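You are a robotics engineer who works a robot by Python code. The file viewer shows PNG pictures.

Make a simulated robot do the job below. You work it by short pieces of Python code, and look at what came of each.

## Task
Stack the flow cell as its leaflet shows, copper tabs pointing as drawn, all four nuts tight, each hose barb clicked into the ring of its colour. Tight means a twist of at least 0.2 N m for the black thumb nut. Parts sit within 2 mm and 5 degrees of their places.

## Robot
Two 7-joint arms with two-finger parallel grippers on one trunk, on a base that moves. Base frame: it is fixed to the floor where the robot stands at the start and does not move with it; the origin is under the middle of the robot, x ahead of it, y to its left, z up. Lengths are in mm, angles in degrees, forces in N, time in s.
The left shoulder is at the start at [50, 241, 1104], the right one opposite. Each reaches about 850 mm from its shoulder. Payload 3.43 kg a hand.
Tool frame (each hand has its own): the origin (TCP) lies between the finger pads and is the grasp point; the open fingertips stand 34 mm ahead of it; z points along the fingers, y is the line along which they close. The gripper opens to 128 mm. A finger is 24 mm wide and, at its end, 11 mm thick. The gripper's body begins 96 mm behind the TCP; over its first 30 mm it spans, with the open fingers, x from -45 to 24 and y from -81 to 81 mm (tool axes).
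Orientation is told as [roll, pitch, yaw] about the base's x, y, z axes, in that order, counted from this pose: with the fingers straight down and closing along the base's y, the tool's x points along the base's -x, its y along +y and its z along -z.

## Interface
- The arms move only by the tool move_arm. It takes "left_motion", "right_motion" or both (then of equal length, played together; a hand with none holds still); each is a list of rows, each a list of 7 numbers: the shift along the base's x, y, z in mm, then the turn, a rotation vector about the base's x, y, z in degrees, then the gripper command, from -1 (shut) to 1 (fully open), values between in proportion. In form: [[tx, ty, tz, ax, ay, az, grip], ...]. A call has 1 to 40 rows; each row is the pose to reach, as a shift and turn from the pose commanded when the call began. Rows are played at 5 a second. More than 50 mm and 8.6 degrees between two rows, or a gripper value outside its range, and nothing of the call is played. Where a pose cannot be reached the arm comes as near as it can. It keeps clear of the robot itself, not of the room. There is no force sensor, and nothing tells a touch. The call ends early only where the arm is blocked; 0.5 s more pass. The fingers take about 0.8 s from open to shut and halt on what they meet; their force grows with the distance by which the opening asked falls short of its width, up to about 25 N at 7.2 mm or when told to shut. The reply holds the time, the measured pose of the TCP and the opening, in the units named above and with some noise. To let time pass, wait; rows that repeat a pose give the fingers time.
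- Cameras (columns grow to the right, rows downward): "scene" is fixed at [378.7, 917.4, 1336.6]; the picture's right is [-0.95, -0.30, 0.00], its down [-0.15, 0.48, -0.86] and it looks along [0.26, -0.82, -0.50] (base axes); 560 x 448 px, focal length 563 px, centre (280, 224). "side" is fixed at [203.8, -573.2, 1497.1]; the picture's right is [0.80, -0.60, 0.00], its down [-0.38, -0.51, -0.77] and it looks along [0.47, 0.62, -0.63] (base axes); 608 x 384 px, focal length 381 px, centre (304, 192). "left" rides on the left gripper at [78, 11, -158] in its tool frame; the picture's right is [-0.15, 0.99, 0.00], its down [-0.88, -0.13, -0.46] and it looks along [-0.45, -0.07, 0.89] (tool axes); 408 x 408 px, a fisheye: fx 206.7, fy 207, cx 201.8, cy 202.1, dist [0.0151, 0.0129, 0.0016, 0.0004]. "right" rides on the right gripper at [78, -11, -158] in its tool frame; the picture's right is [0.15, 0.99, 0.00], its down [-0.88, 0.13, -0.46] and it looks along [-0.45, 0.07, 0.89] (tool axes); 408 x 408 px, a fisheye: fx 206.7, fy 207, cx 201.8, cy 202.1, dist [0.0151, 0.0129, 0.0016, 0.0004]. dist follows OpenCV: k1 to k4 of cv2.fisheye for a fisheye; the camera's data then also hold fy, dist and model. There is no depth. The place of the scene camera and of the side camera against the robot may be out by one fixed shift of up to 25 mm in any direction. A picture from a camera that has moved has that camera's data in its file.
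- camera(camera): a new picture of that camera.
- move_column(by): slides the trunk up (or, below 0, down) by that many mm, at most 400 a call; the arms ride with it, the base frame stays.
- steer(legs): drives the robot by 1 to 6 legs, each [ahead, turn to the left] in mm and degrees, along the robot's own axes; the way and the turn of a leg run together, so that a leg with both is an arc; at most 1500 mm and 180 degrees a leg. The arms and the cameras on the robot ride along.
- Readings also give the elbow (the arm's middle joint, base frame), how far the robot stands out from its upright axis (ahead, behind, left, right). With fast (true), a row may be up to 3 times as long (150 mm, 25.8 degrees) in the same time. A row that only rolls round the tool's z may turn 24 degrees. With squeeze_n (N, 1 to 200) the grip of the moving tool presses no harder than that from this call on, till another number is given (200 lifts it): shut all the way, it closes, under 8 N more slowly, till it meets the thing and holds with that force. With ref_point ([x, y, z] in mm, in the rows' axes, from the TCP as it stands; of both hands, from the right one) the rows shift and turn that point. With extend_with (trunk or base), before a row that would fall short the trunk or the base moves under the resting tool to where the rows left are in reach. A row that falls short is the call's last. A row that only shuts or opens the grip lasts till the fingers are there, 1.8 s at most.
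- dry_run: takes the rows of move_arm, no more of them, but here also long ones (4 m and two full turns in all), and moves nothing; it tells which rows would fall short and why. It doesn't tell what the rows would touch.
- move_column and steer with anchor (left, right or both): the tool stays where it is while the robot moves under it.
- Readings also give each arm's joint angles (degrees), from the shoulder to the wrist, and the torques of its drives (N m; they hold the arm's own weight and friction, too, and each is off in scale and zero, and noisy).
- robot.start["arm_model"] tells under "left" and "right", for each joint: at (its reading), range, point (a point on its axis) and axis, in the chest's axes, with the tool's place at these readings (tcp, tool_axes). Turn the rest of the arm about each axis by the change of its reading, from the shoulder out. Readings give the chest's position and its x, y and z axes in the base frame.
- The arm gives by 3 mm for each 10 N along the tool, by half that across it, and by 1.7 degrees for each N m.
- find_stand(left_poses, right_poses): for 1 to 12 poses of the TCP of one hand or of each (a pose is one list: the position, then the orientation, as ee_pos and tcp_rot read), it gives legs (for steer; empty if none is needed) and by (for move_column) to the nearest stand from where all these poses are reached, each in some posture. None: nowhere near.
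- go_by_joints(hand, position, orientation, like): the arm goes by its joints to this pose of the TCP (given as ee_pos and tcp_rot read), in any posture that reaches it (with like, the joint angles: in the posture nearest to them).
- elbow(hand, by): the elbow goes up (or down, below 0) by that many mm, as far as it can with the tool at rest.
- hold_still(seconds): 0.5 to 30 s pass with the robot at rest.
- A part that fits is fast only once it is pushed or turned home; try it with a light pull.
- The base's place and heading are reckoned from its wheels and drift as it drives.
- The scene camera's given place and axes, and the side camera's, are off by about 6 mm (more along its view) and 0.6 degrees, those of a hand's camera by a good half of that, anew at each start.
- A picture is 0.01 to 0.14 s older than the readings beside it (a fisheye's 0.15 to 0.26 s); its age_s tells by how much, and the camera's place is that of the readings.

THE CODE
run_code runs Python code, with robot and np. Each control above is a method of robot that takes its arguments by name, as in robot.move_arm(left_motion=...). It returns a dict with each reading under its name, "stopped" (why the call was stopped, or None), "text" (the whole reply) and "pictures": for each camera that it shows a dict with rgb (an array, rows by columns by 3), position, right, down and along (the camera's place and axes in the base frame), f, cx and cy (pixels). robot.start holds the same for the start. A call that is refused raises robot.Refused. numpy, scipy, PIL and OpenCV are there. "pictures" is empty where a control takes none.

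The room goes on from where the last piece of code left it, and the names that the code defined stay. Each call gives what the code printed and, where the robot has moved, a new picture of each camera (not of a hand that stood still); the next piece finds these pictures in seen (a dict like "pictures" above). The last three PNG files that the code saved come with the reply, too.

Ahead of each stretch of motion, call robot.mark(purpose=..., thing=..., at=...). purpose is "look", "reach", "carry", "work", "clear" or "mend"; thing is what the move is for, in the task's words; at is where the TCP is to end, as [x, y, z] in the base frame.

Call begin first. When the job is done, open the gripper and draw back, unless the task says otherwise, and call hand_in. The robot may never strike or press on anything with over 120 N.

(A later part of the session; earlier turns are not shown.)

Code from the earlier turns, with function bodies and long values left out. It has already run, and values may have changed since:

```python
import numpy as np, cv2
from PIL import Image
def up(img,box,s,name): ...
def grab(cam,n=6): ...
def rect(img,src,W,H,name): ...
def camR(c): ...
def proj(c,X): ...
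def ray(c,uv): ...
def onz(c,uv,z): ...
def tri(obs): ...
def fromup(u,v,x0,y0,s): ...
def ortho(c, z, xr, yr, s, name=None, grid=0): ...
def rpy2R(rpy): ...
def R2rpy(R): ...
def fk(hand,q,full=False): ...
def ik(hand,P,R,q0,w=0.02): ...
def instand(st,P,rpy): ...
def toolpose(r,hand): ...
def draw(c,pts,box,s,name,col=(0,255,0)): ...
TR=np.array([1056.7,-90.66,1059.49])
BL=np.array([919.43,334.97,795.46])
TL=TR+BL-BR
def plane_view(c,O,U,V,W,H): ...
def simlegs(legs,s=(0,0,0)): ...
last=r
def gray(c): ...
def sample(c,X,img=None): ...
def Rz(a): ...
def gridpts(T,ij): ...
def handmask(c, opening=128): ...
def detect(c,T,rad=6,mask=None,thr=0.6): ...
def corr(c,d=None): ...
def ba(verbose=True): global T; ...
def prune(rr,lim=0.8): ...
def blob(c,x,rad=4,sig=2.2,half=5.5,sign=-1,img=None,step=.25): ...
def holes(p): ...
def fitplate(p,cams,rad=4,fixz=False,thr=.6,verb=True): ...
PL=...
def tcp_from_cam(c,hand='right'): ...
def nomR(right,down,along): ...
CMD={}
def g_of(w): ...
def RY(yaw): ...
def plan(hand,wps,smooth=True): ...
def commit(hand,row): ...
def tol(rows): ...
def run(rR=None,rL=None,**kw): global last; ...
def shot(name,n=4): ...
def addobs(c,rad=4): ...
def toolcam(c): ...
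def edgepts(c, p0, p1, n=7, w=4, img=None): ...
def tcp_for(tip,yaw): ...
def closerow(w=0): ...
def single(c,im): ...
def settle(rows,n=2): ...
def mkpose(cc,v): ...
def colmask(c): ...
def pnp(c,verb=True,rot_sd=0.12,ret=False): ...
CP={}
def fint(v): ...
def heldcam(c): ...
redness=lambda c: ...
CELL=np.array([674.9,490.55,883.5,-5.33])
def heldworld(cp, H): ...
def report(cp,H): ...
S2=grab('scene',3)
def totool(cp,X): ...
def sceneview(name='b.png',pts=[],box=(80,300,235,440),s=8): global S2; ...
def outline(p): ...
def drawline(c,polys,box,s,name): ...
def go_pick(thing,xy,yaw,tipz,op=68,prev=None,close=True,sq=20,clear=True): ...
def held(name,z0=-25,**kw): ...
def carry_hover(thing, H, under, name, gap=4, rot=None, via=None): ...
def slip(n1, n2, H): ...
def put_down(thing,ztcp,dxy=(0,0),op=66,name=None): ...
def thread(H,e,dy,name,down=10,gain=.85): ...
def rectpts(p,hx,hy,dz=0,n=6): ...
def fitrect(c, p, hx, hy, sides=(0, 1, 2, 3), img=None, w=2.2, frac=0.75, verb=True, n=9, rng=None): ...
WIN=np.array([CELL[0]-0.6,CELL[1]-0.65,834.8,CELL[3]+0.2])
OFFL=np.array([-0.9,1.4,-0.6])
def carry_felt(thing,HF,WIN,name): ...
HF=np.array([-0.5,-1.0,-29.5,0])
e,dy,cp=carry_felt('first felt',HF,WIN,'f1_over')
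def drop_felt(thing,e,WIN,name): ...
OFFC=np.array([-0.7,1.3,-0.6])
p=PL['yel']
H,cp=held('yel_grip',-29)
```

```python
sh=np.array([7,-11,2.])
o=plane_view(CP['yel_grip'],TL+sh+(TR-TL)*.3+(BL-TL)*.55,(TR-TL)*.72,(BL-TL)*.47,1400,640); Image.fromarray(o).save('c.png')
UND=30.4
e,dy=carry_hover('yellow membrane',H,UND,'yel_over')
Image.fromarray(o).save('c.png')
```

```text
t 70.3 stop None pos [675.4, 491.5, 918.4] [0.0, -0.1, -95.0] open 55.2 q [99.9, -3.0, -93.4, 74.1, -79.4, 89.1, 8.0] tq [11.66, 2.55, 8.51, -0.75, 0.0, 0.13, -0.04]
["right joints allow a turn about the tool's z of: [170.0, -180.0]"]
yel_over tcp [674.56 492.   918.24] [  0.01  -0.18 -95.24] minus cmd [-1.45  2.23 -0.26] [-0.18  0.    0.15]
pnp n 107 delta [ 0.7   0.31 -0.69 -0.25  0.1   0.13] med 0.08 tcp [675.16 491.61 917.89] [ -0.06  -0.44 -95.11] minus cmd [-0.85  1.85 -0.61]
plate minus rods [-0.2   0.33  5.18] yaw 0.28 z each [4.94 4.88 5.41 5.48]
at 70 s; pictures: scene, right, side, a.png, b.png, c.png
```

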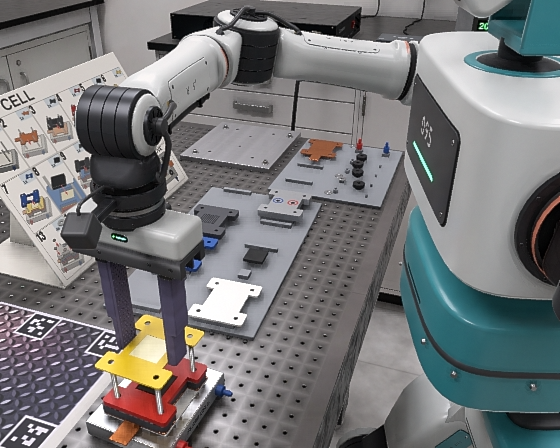

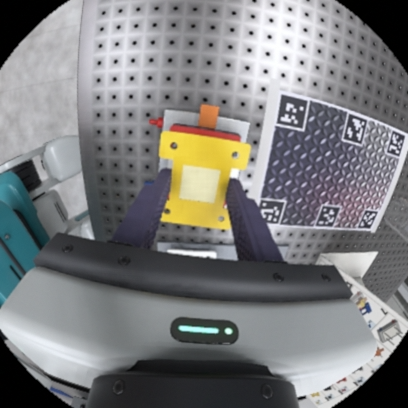

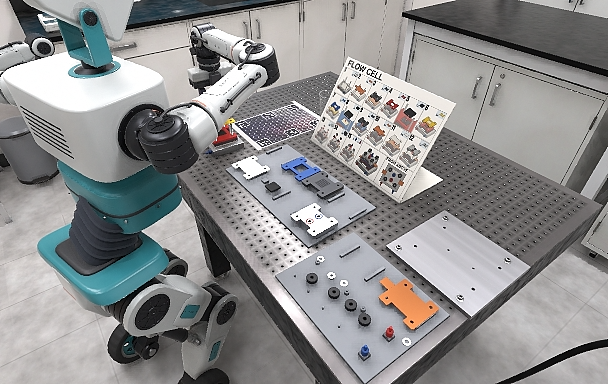

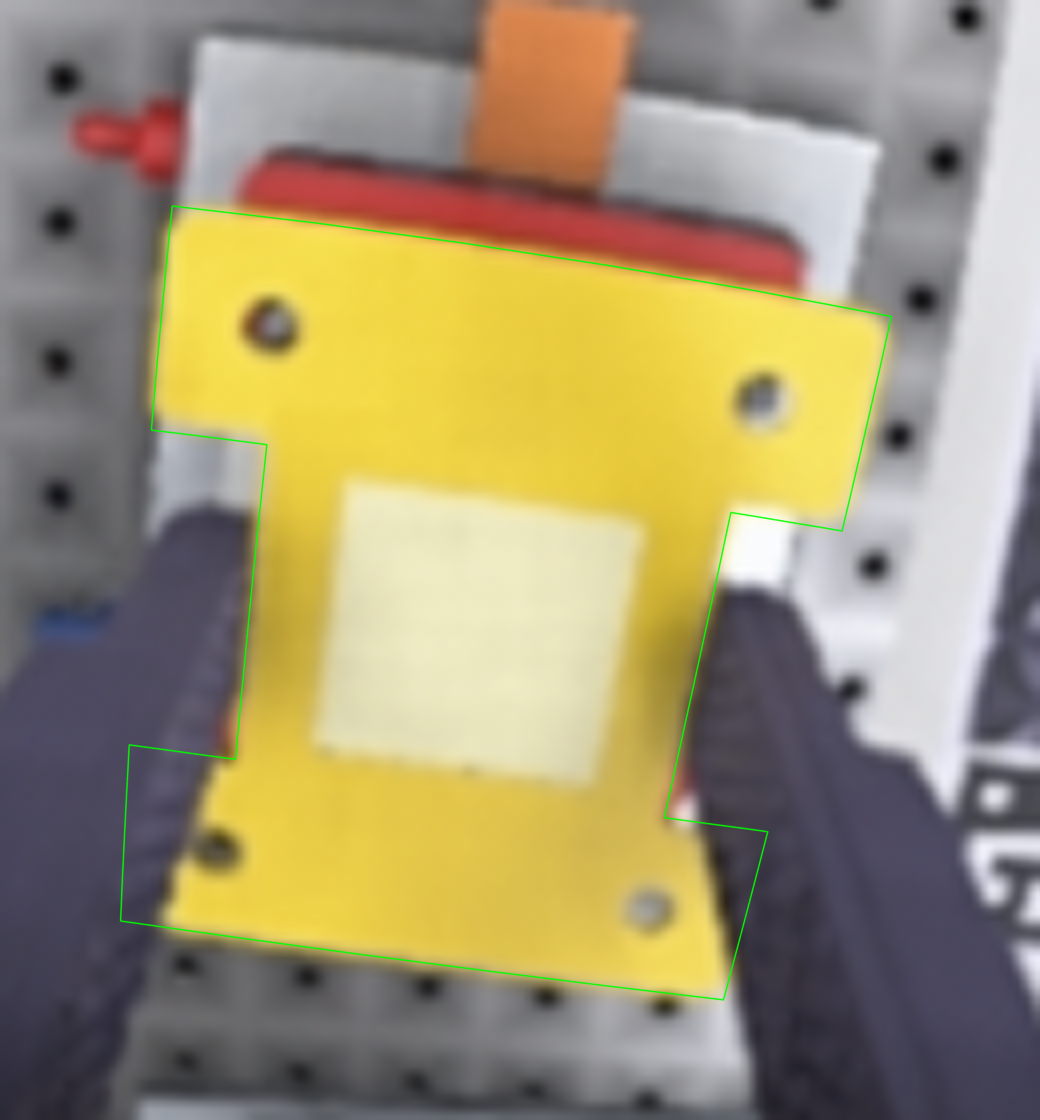

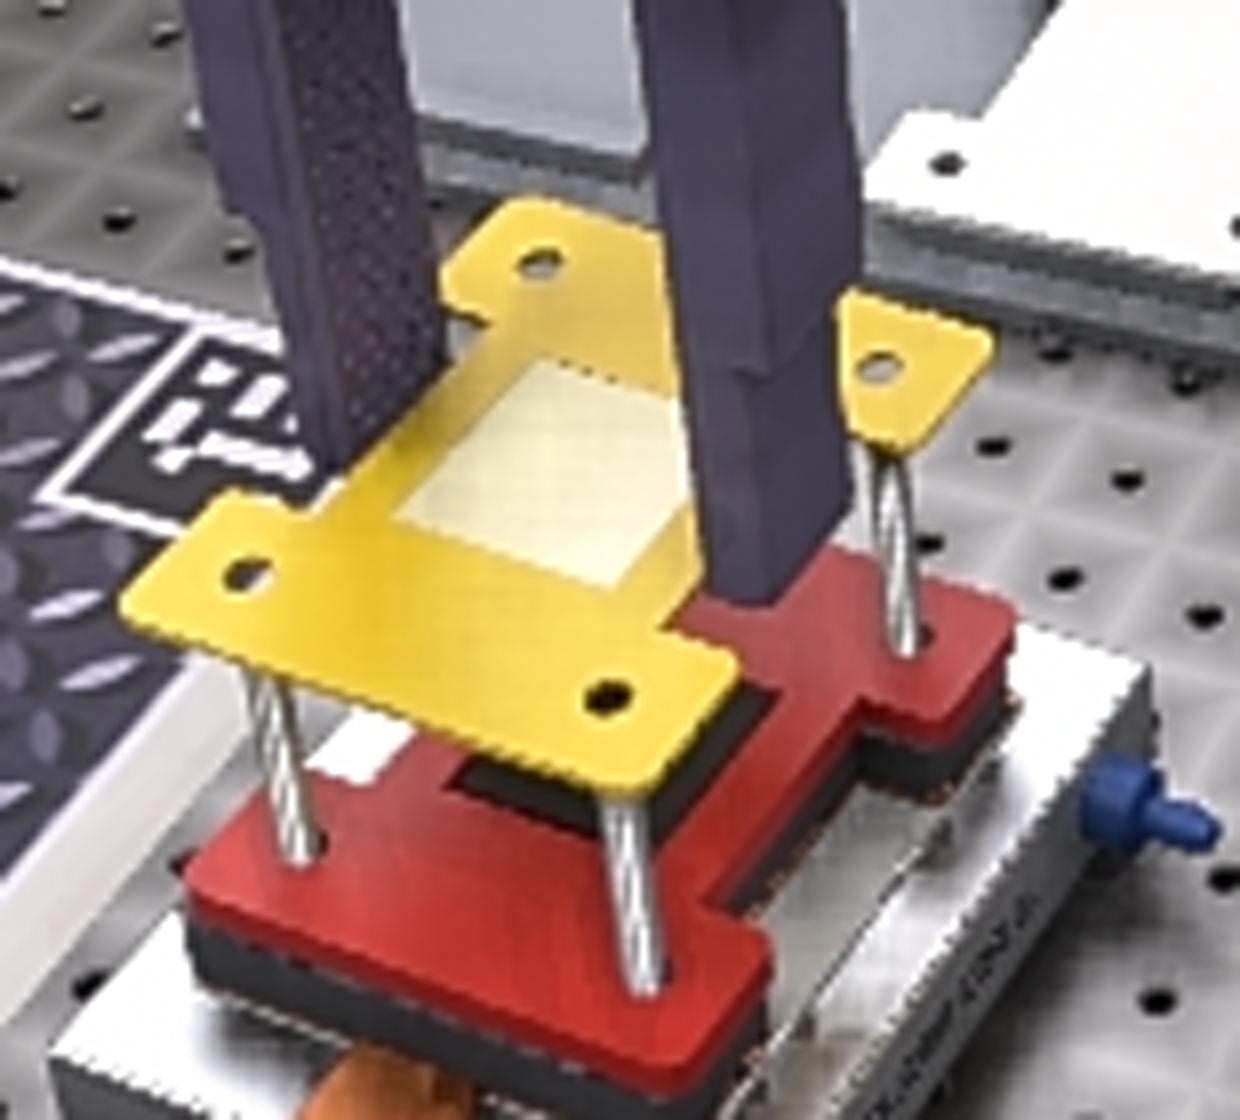

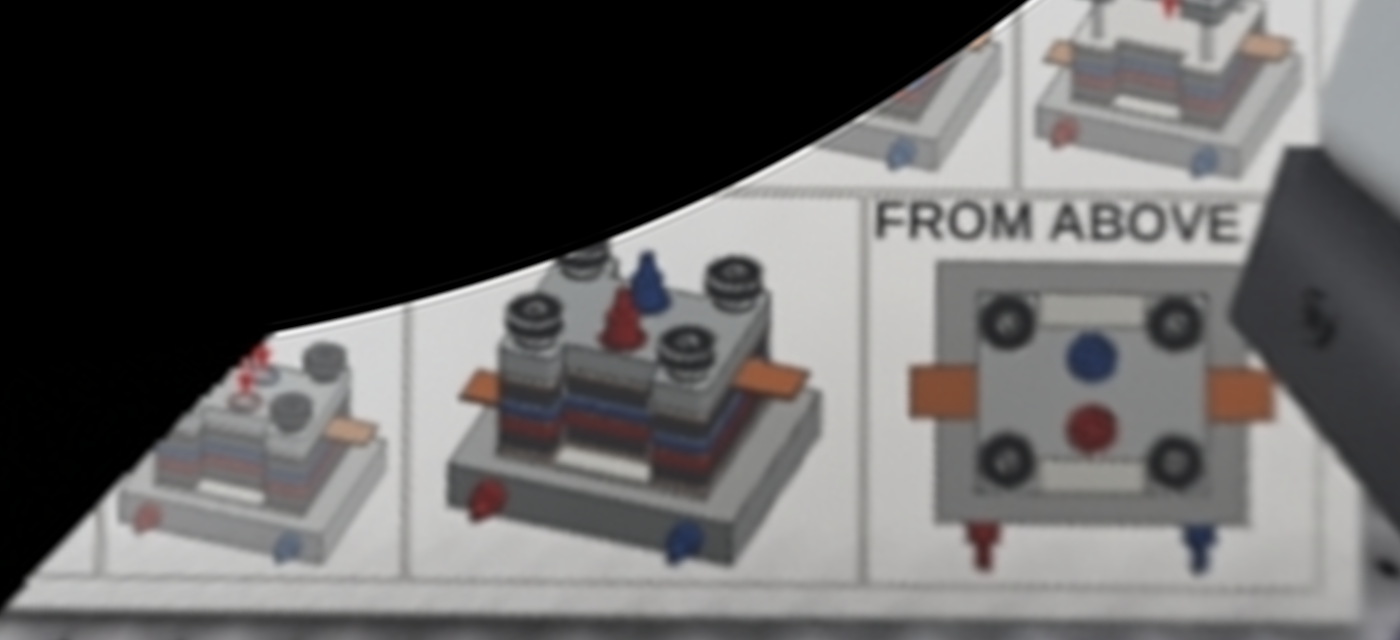

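```python
def slide_down(thing,e,dy,ztcp,name,op=66,gain=.8):
    P=CMD['right'][0]; p1=P-[e[0]*gain,e[1]*gain,1.0]; Rn=Rz(-dy*.7)@CMD['right'][1]
    tg=np.r_[p1[:2],ztcp-OFFC[2]]
    robot.mark(purpose='carry',thing=thing,at=tg.tolist())
    wps=[(p1,Rn,None,10,2),(p1-[0,0,7],None,None,18)]
    if p1[2]-7-tg[2]>8: wps+=[(tg+[0,0,5],None,None,55)]
    wps+=[(tg,None,None,18)]
    r=run(plan('right',wps))
    c=shot(name+'_down'); cp=pnp(c); CP[name+'_down']=cp
    drawline(heldcam(c),[outline(H)],(140,105,270,245),8,'c.png')
    if r['stopped'] or abs(r['right_ee_pos'][2]-tg[2])>4: print('NOT DOWN'); sceneview(box=(80,305,235,445)); return
    robot.mark(purpose='clear',thing=thing,at=tg.tolist())
    r=run(np.array([[0,0,0,0,0,0,g_of(op)]]))
    c=shot(name+'_rel'); cp=pnp(c); CP[name+'_rel']=cp
    draw(c,[],(140,105,270,245),8,'a.png'); sceneview(box=(80,305,235,445))
slide_down('yellow membrane',e,dy,834.8+32.9,'yel')
```

```text
t 73.1 stop None pos [675.5, 490.1, 870.1] [0.2, 0.0, -95.6] open 55.2 q [95.5, -2.9, -96.9, 75.4, -82.9, 84.5, 9.3] tq [10.94, 0.85, 7.52, 0.37, 0.2, 0.22, 0.03]
["right joints allow a turn about the tool's z of: [160.0, -180.0]"]
yel_down tcp [674.43 490.1  869.63] [  0.    -0.17 -95.67] minus cmd [-1.74  0.59  1.33] [-0.17  0.02 -0.09]
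pnp n 88 delta [ 1.13  1.4  -1.73 -0.29  0.12  0.13] med 0.091 tcp [675.41 490.68 868.29] [ -0.09  -0.47 -95.54] minus cmd [-0.76  1.18 -0.01]
t 73.8 stop None pos [674.7, 489.7, 866.4] [0.1, 0.0, -95.6] open 66.2 q [95.4, -2.8, -97.0, 75.5, -83.0, 84.4, 9.4] tq [11.53, 0.28, 8.68, -0.61, -0.03, 0.18, -0.04]
["right joints allow a turn about the tool's z of: [160.0, -180.0]"]
yel_rel tcp [673.76 490.6  867.29] [  0.1    0.02 -95.67] minus cmd [-2.41  1.09 -1.01] [ 0.01 -0.1  -0.09]
pnp n 90 delta [ 0.67  0.93 -0.87 -0.41  0.16  0.11] med 0.113 tcp [674.11 490.4  866.96] [ -0.02  -0.4  -95.56] minus cmd [-2.06  0.9  -1.34]
at 74 s; pictures: scene, right, side, c.png, a.png, b.png
```

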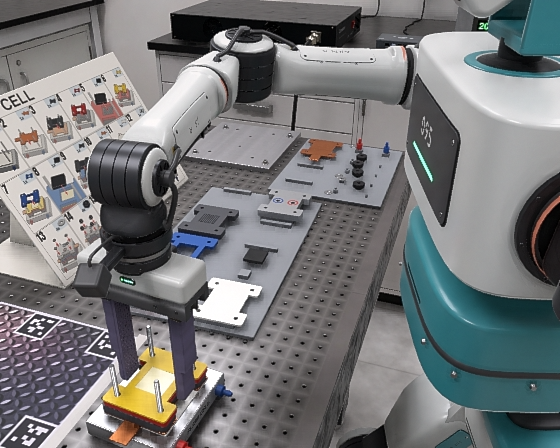

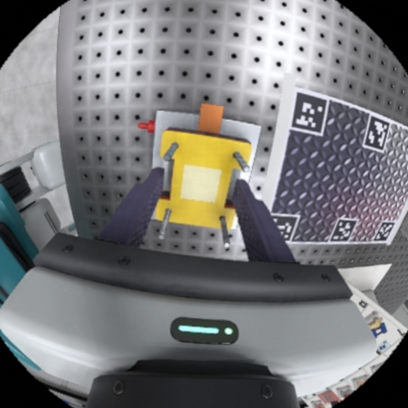

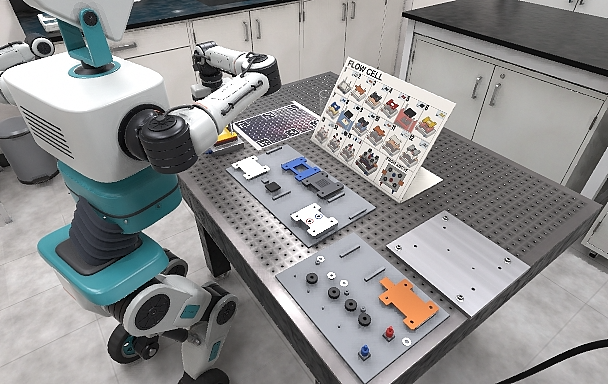

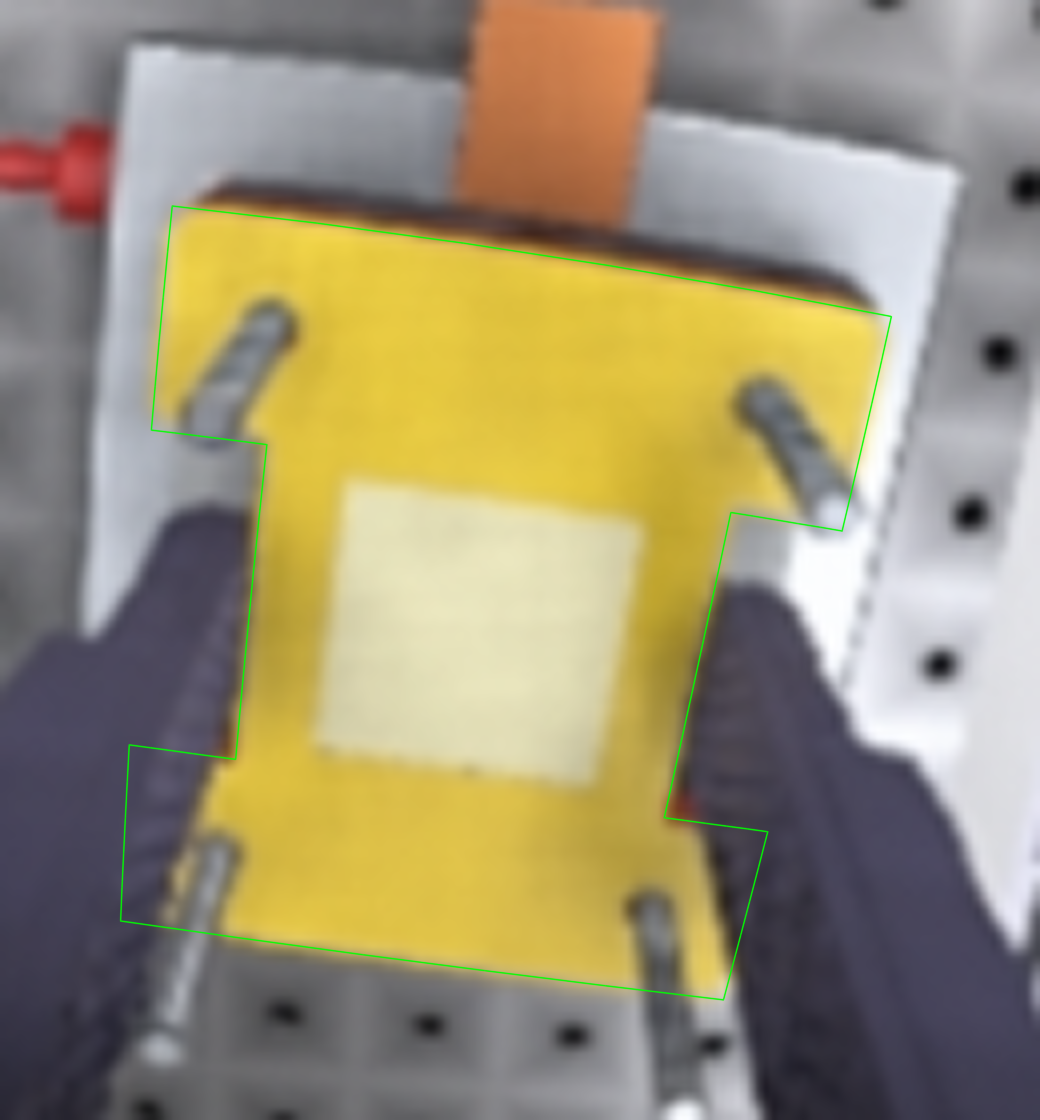

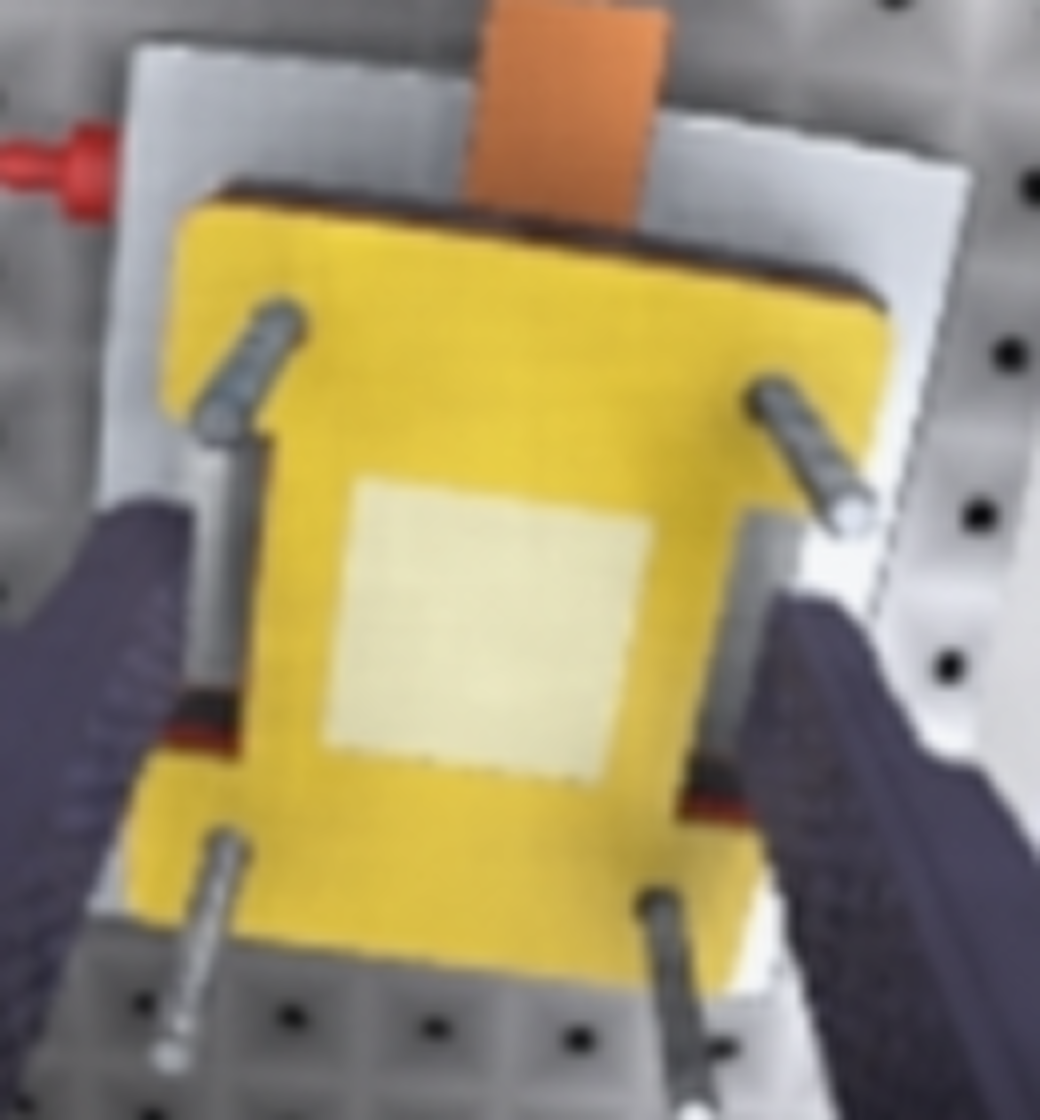

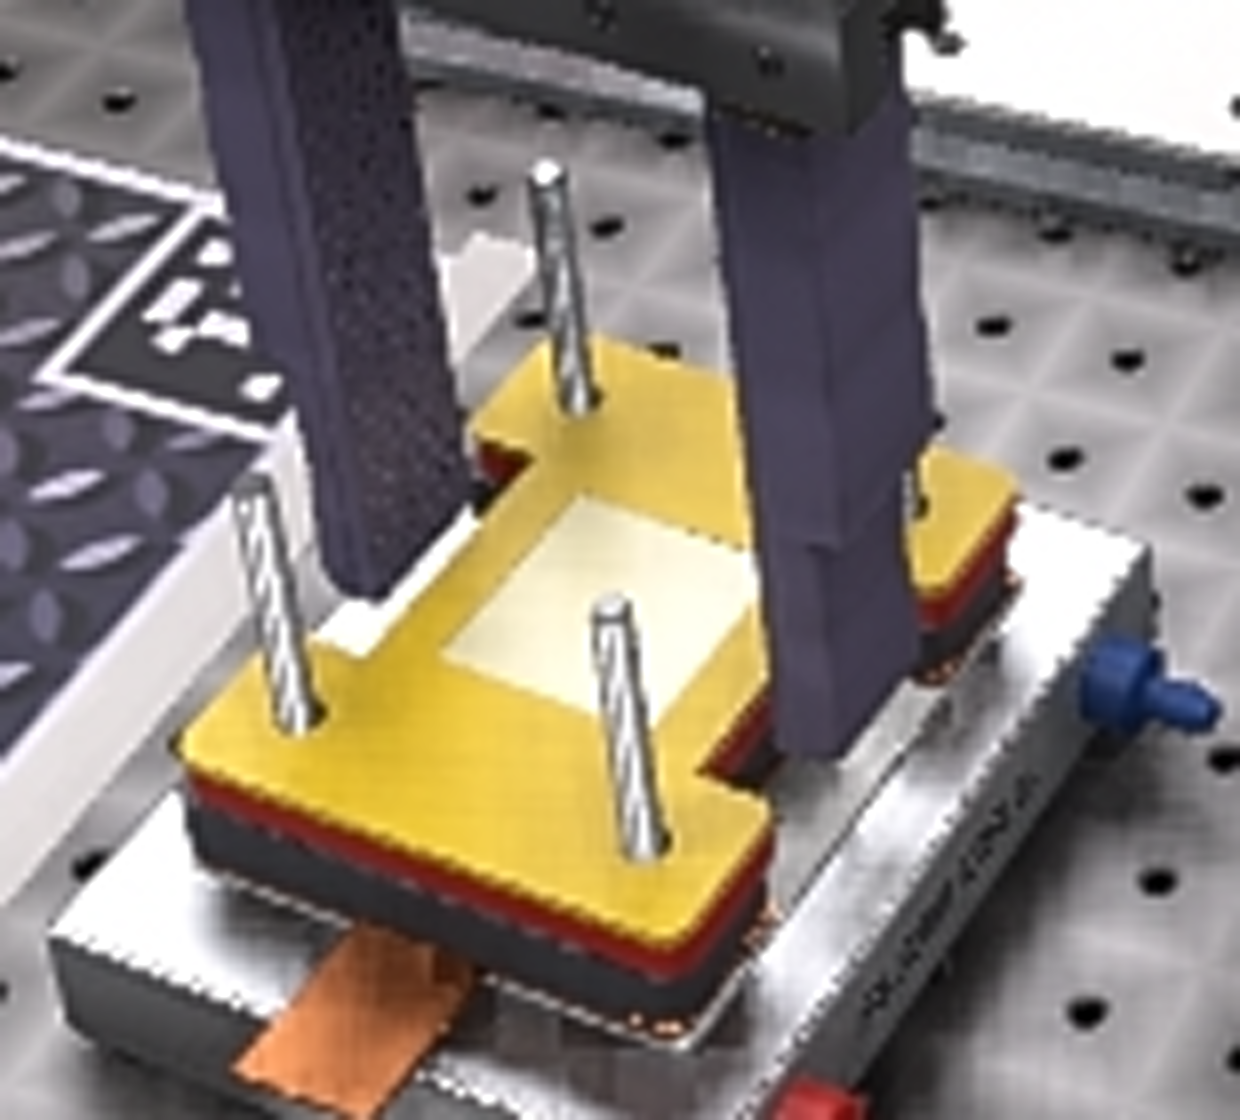

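```python
p=PL['blue']
r=go_pick('blue gasket',p[:2],-90+p[3],807.3,sq=15)
H,cp=held('blue_grip',-26)
print('top z',cp['tcp'][2]+H[2]); UND=cp['tcp'][2]-807.3
if 53<last['right_opening']<57 and np.hypot(H[0],H[1])<2.5:
    e,dy=carry_hover('blue gasket',H,UND,'blue_over')
o=plane_view(CP['blue_grip'],TL+sh+(TR-TL)*.0+(BL-TL)*.45,(TR-TL)*.72,(BL-TL)*.57,1400,780); Image.fromarray(o).save('c.png')
```

```text
t 78.4 stop None pos [788.5, 186.6, 837.5] [0.1, 0.0, -89.3] open 55.3 q [92.5, 49.6, -98.9, 101.7, -89.8, 82.9, -22.6] tq [10.3, -0.64, 8.85, 0.14, -0.02, 0.18, -0.05]
["right joints allow a turn about the tool's z of: [190.0, -150.0]"]
blue_grip tcp [787.4  186.7  838.87] [ -0.01   0.09 -89.31] minus cmd [-1.25  1.06 -1.23] [ 0.09  0.01 -0.02]
pnp n 41 delta [-0.1   0.04 -0.08 -0.29  0.07  0.08] med 0.094 tcp [787.2  185.93 839.17] [ -0.09  -0.2  -89.22] minus cmd [-1.46  0.29 -0.93]
[ -0.48  -0.14 -26.1   -0.22] 4 rms 0.03
top z 813.067584690459
t 81.9 stop None pos [676.2, 489.3, 920.3] [-0.3, 0.1, -95.0] open 55.2 q [99.5, -2.5, -92.6, 74.5, -79.9, 89.5, 8.0] tq [11.61, 2.41, 8.55, -0.53, -0.07, 0.1, -0.01]
["right joints allow a turn about the tool's z of: [170.0, -180.0]"]
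blue_over tcp [676.04 489.9  920.55] [ -0.13   0.17 -95.11] minus cmd [-0.06  0.55  0.58] [0.18 0.11 0.  ]
pnp n 111 delta [ 0.3   1.55 -0.01 -0.34  0.13  0.07] med 0.076 tcp [676.07 490.5  920.98] [ -0.23  -0.18 -95.03] minus cmd [-0.02  1.16  1.02]
plate minus rods [ 0.57 -0.22 11.39] yaw 0.08 z each [11.39 11.16 11.39 11.62]
at 82 s; pictures: scene, right, side, a.png, b.png, c.png
```

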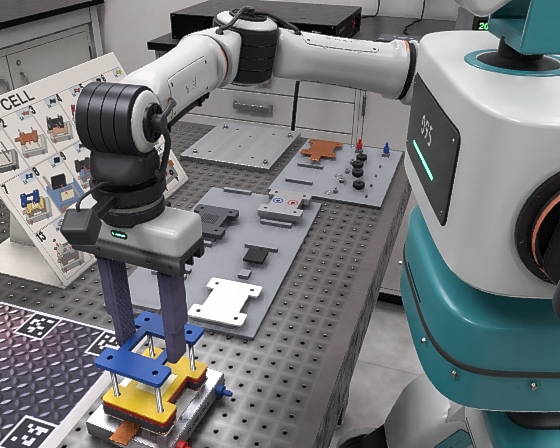

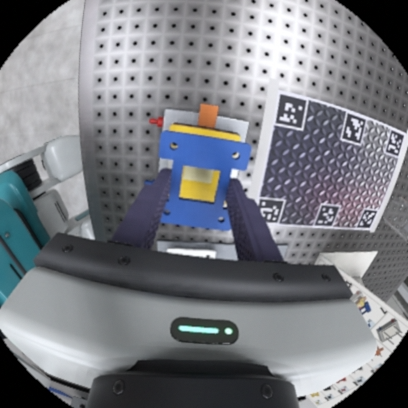

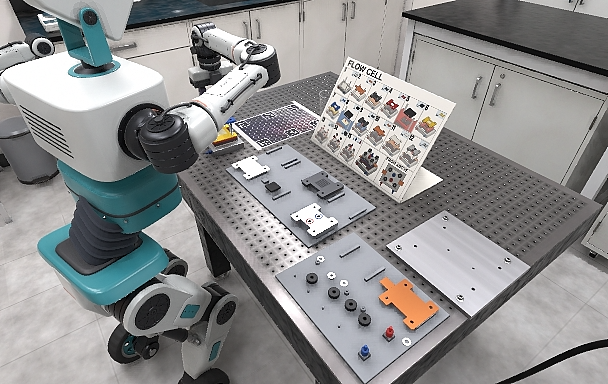

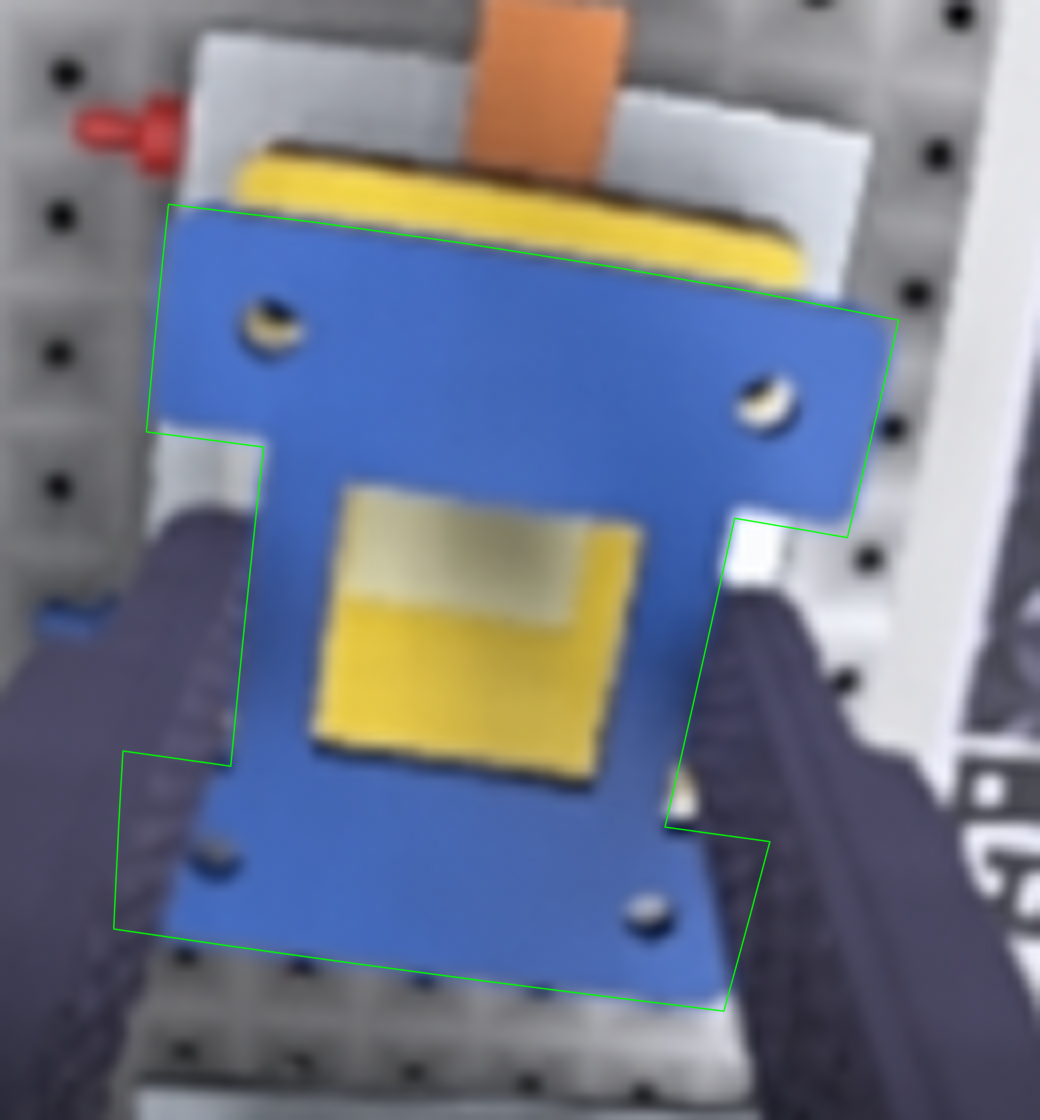

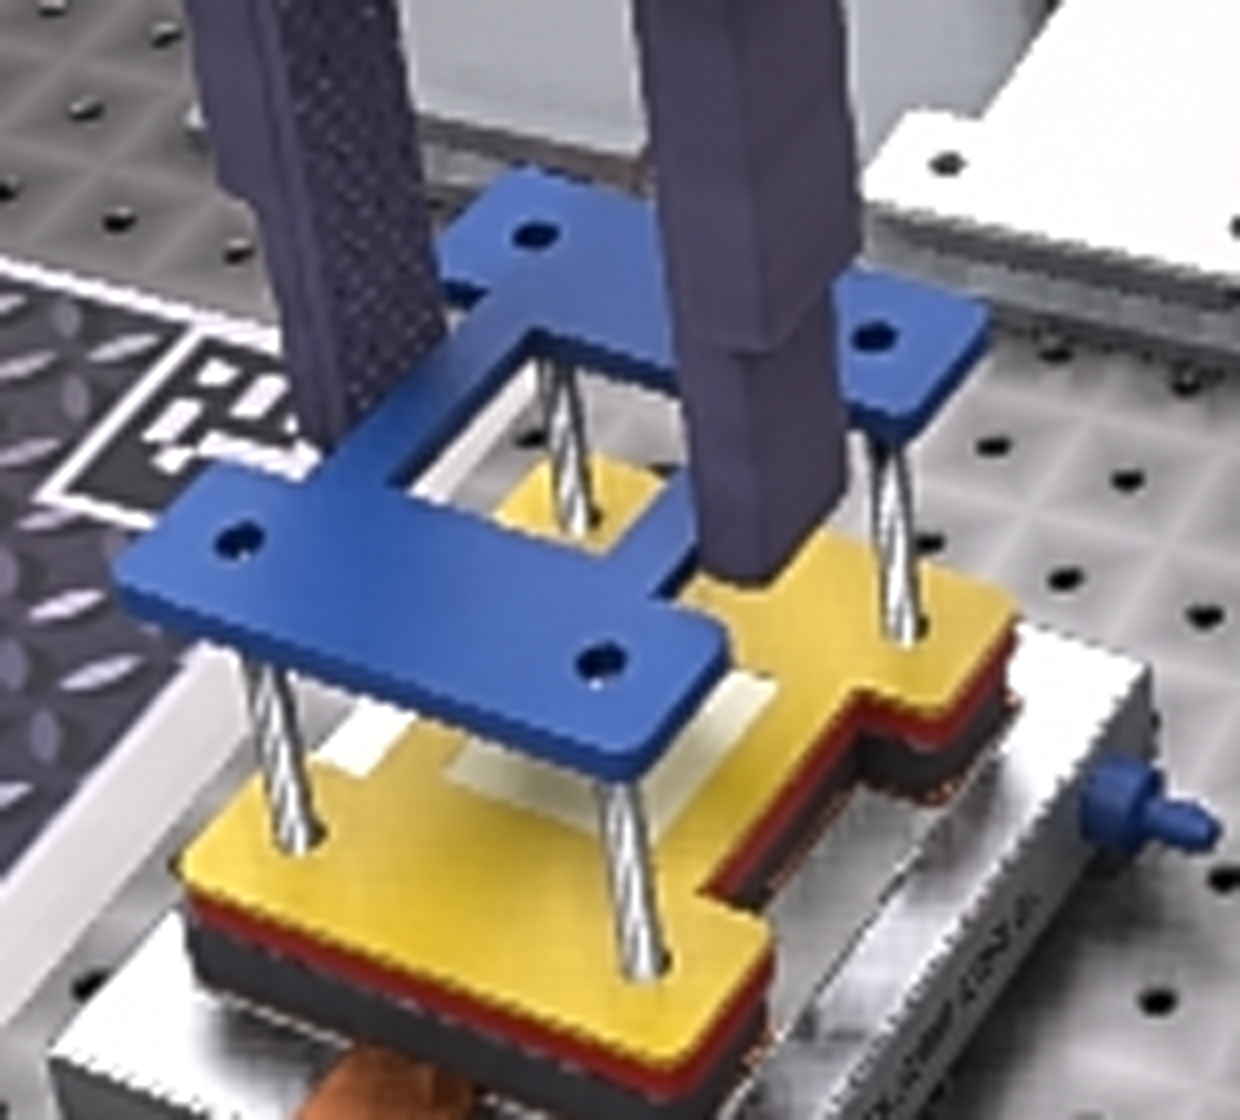

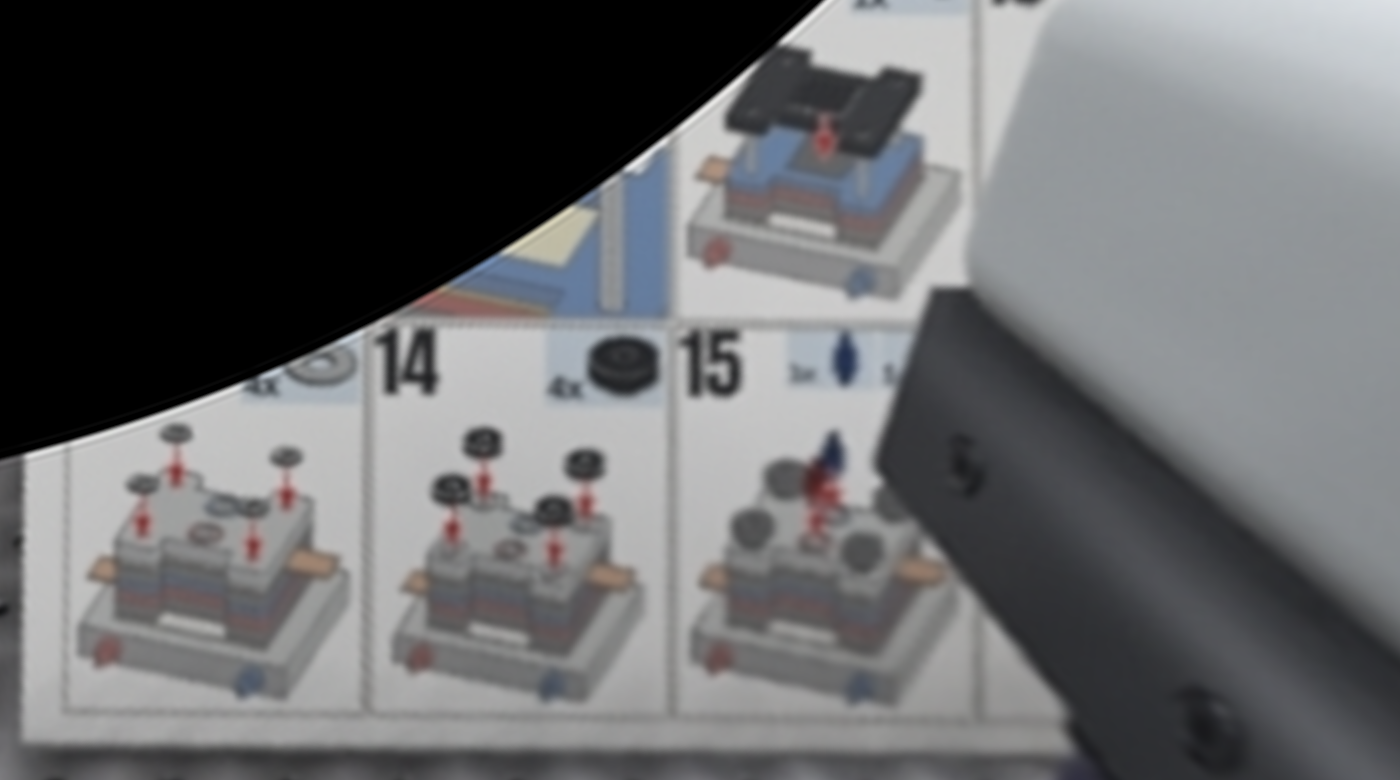

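```python
slide_down('blue gasket',e,dy,836.9+33.0,'blue')
cr=CP['blue_rel']; m=np.mean(cr['raw'],0)
print('window'); fitrect(cr,[CELL[0],CELL[1],842.7,CELL[3]],18,18,img=m[...,0].astype(np.float32),w=3); fitrect(cr,[CELL[0],CELL[1],842.7,CELL[3]],18,18,img=m[...,2].astype(np.float32),w=3)
drawline(corr(S2),[rectpts([CELL[0],CELL[1],842.7,CELL[3]],18,18),outline([CELL[0],CELL[1],842.7,CELL[3]])],(95,335,215,435),11,'b.png');
```

```text
t 84.5 stop None pos [676.1, 489.7, 871.4] [-0.2, 0.1, -95.0] open 55.2 q [95.7, -2.7, -97.1, 75.5, -82.5, 84.2, 8.7] tq [11.78, 0.28, 8.2, -0.56, -0.03, 0.17, 0.03]
["right joints allow a turn about the tool's z of: [170.0, -180.0]"]
blue_down tcp [674.15 490.58 871.26] [ -0.08   0.17 -95.12] minus cmd [-1.5   1.06  0.76] [0.17 0.07 0.04]
pnp n 88 delta [ 0.77  0.85  0.22 -0.39  0.15  0.08] med 0.089 tcp [674.61 490.33 872.  ] [ -0.19  -0.24 -95.04] minus cmd [-1.03  0.81  1.5 ]
t 85.2 stop None pos [675.7, 490.9, 868.6] [-0.2, 0.1, -95.0] open 66.0 q [95.6, -2.8, -97.2, 75.5, -82.6, 84.1, 8.8] tq [11.71, 1.72, 8.89, -0.47, 0.03, 0.17, -0.03]
["right joints allow a turn about the tool's z of: [170.0, -180.0]"]
blue_rel tcp [675.6  490.05 867.57] [ -0.05   0.08 -95.05] minus cmd [-0.04  0.54 -2.93] [0.09 0.04 0.11]
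pnp n 86 delta [-0.66  1.3   1.9  -0.33  0.1   0.04] med 0.09 tcp [674.72 490.42 869.92] [ -0.12  -0.26 -95.01] minus cmd [-0.92  0.9  -0.58]
window
{0: (np.float64(17.42), np.float64(-0.01)), 1: (np.float64(17.63), np.float64(0.09)), 2: (np.float64(16.22), np.float64(0.39)), 3: (np.float64(17.71), np.float64(0.18))}
{0: (np.float64(18.45), np.float64(-0.33)), 1: (np.float64(18.4), np.float64(2.84)), 2: (np.float64(18.87), np.float64(0.61)), 3: (np.float64(18.91), np.float64(-0.81))}
at 85 s; pictures: scene, right, side, c.png, a.png, b.png
```

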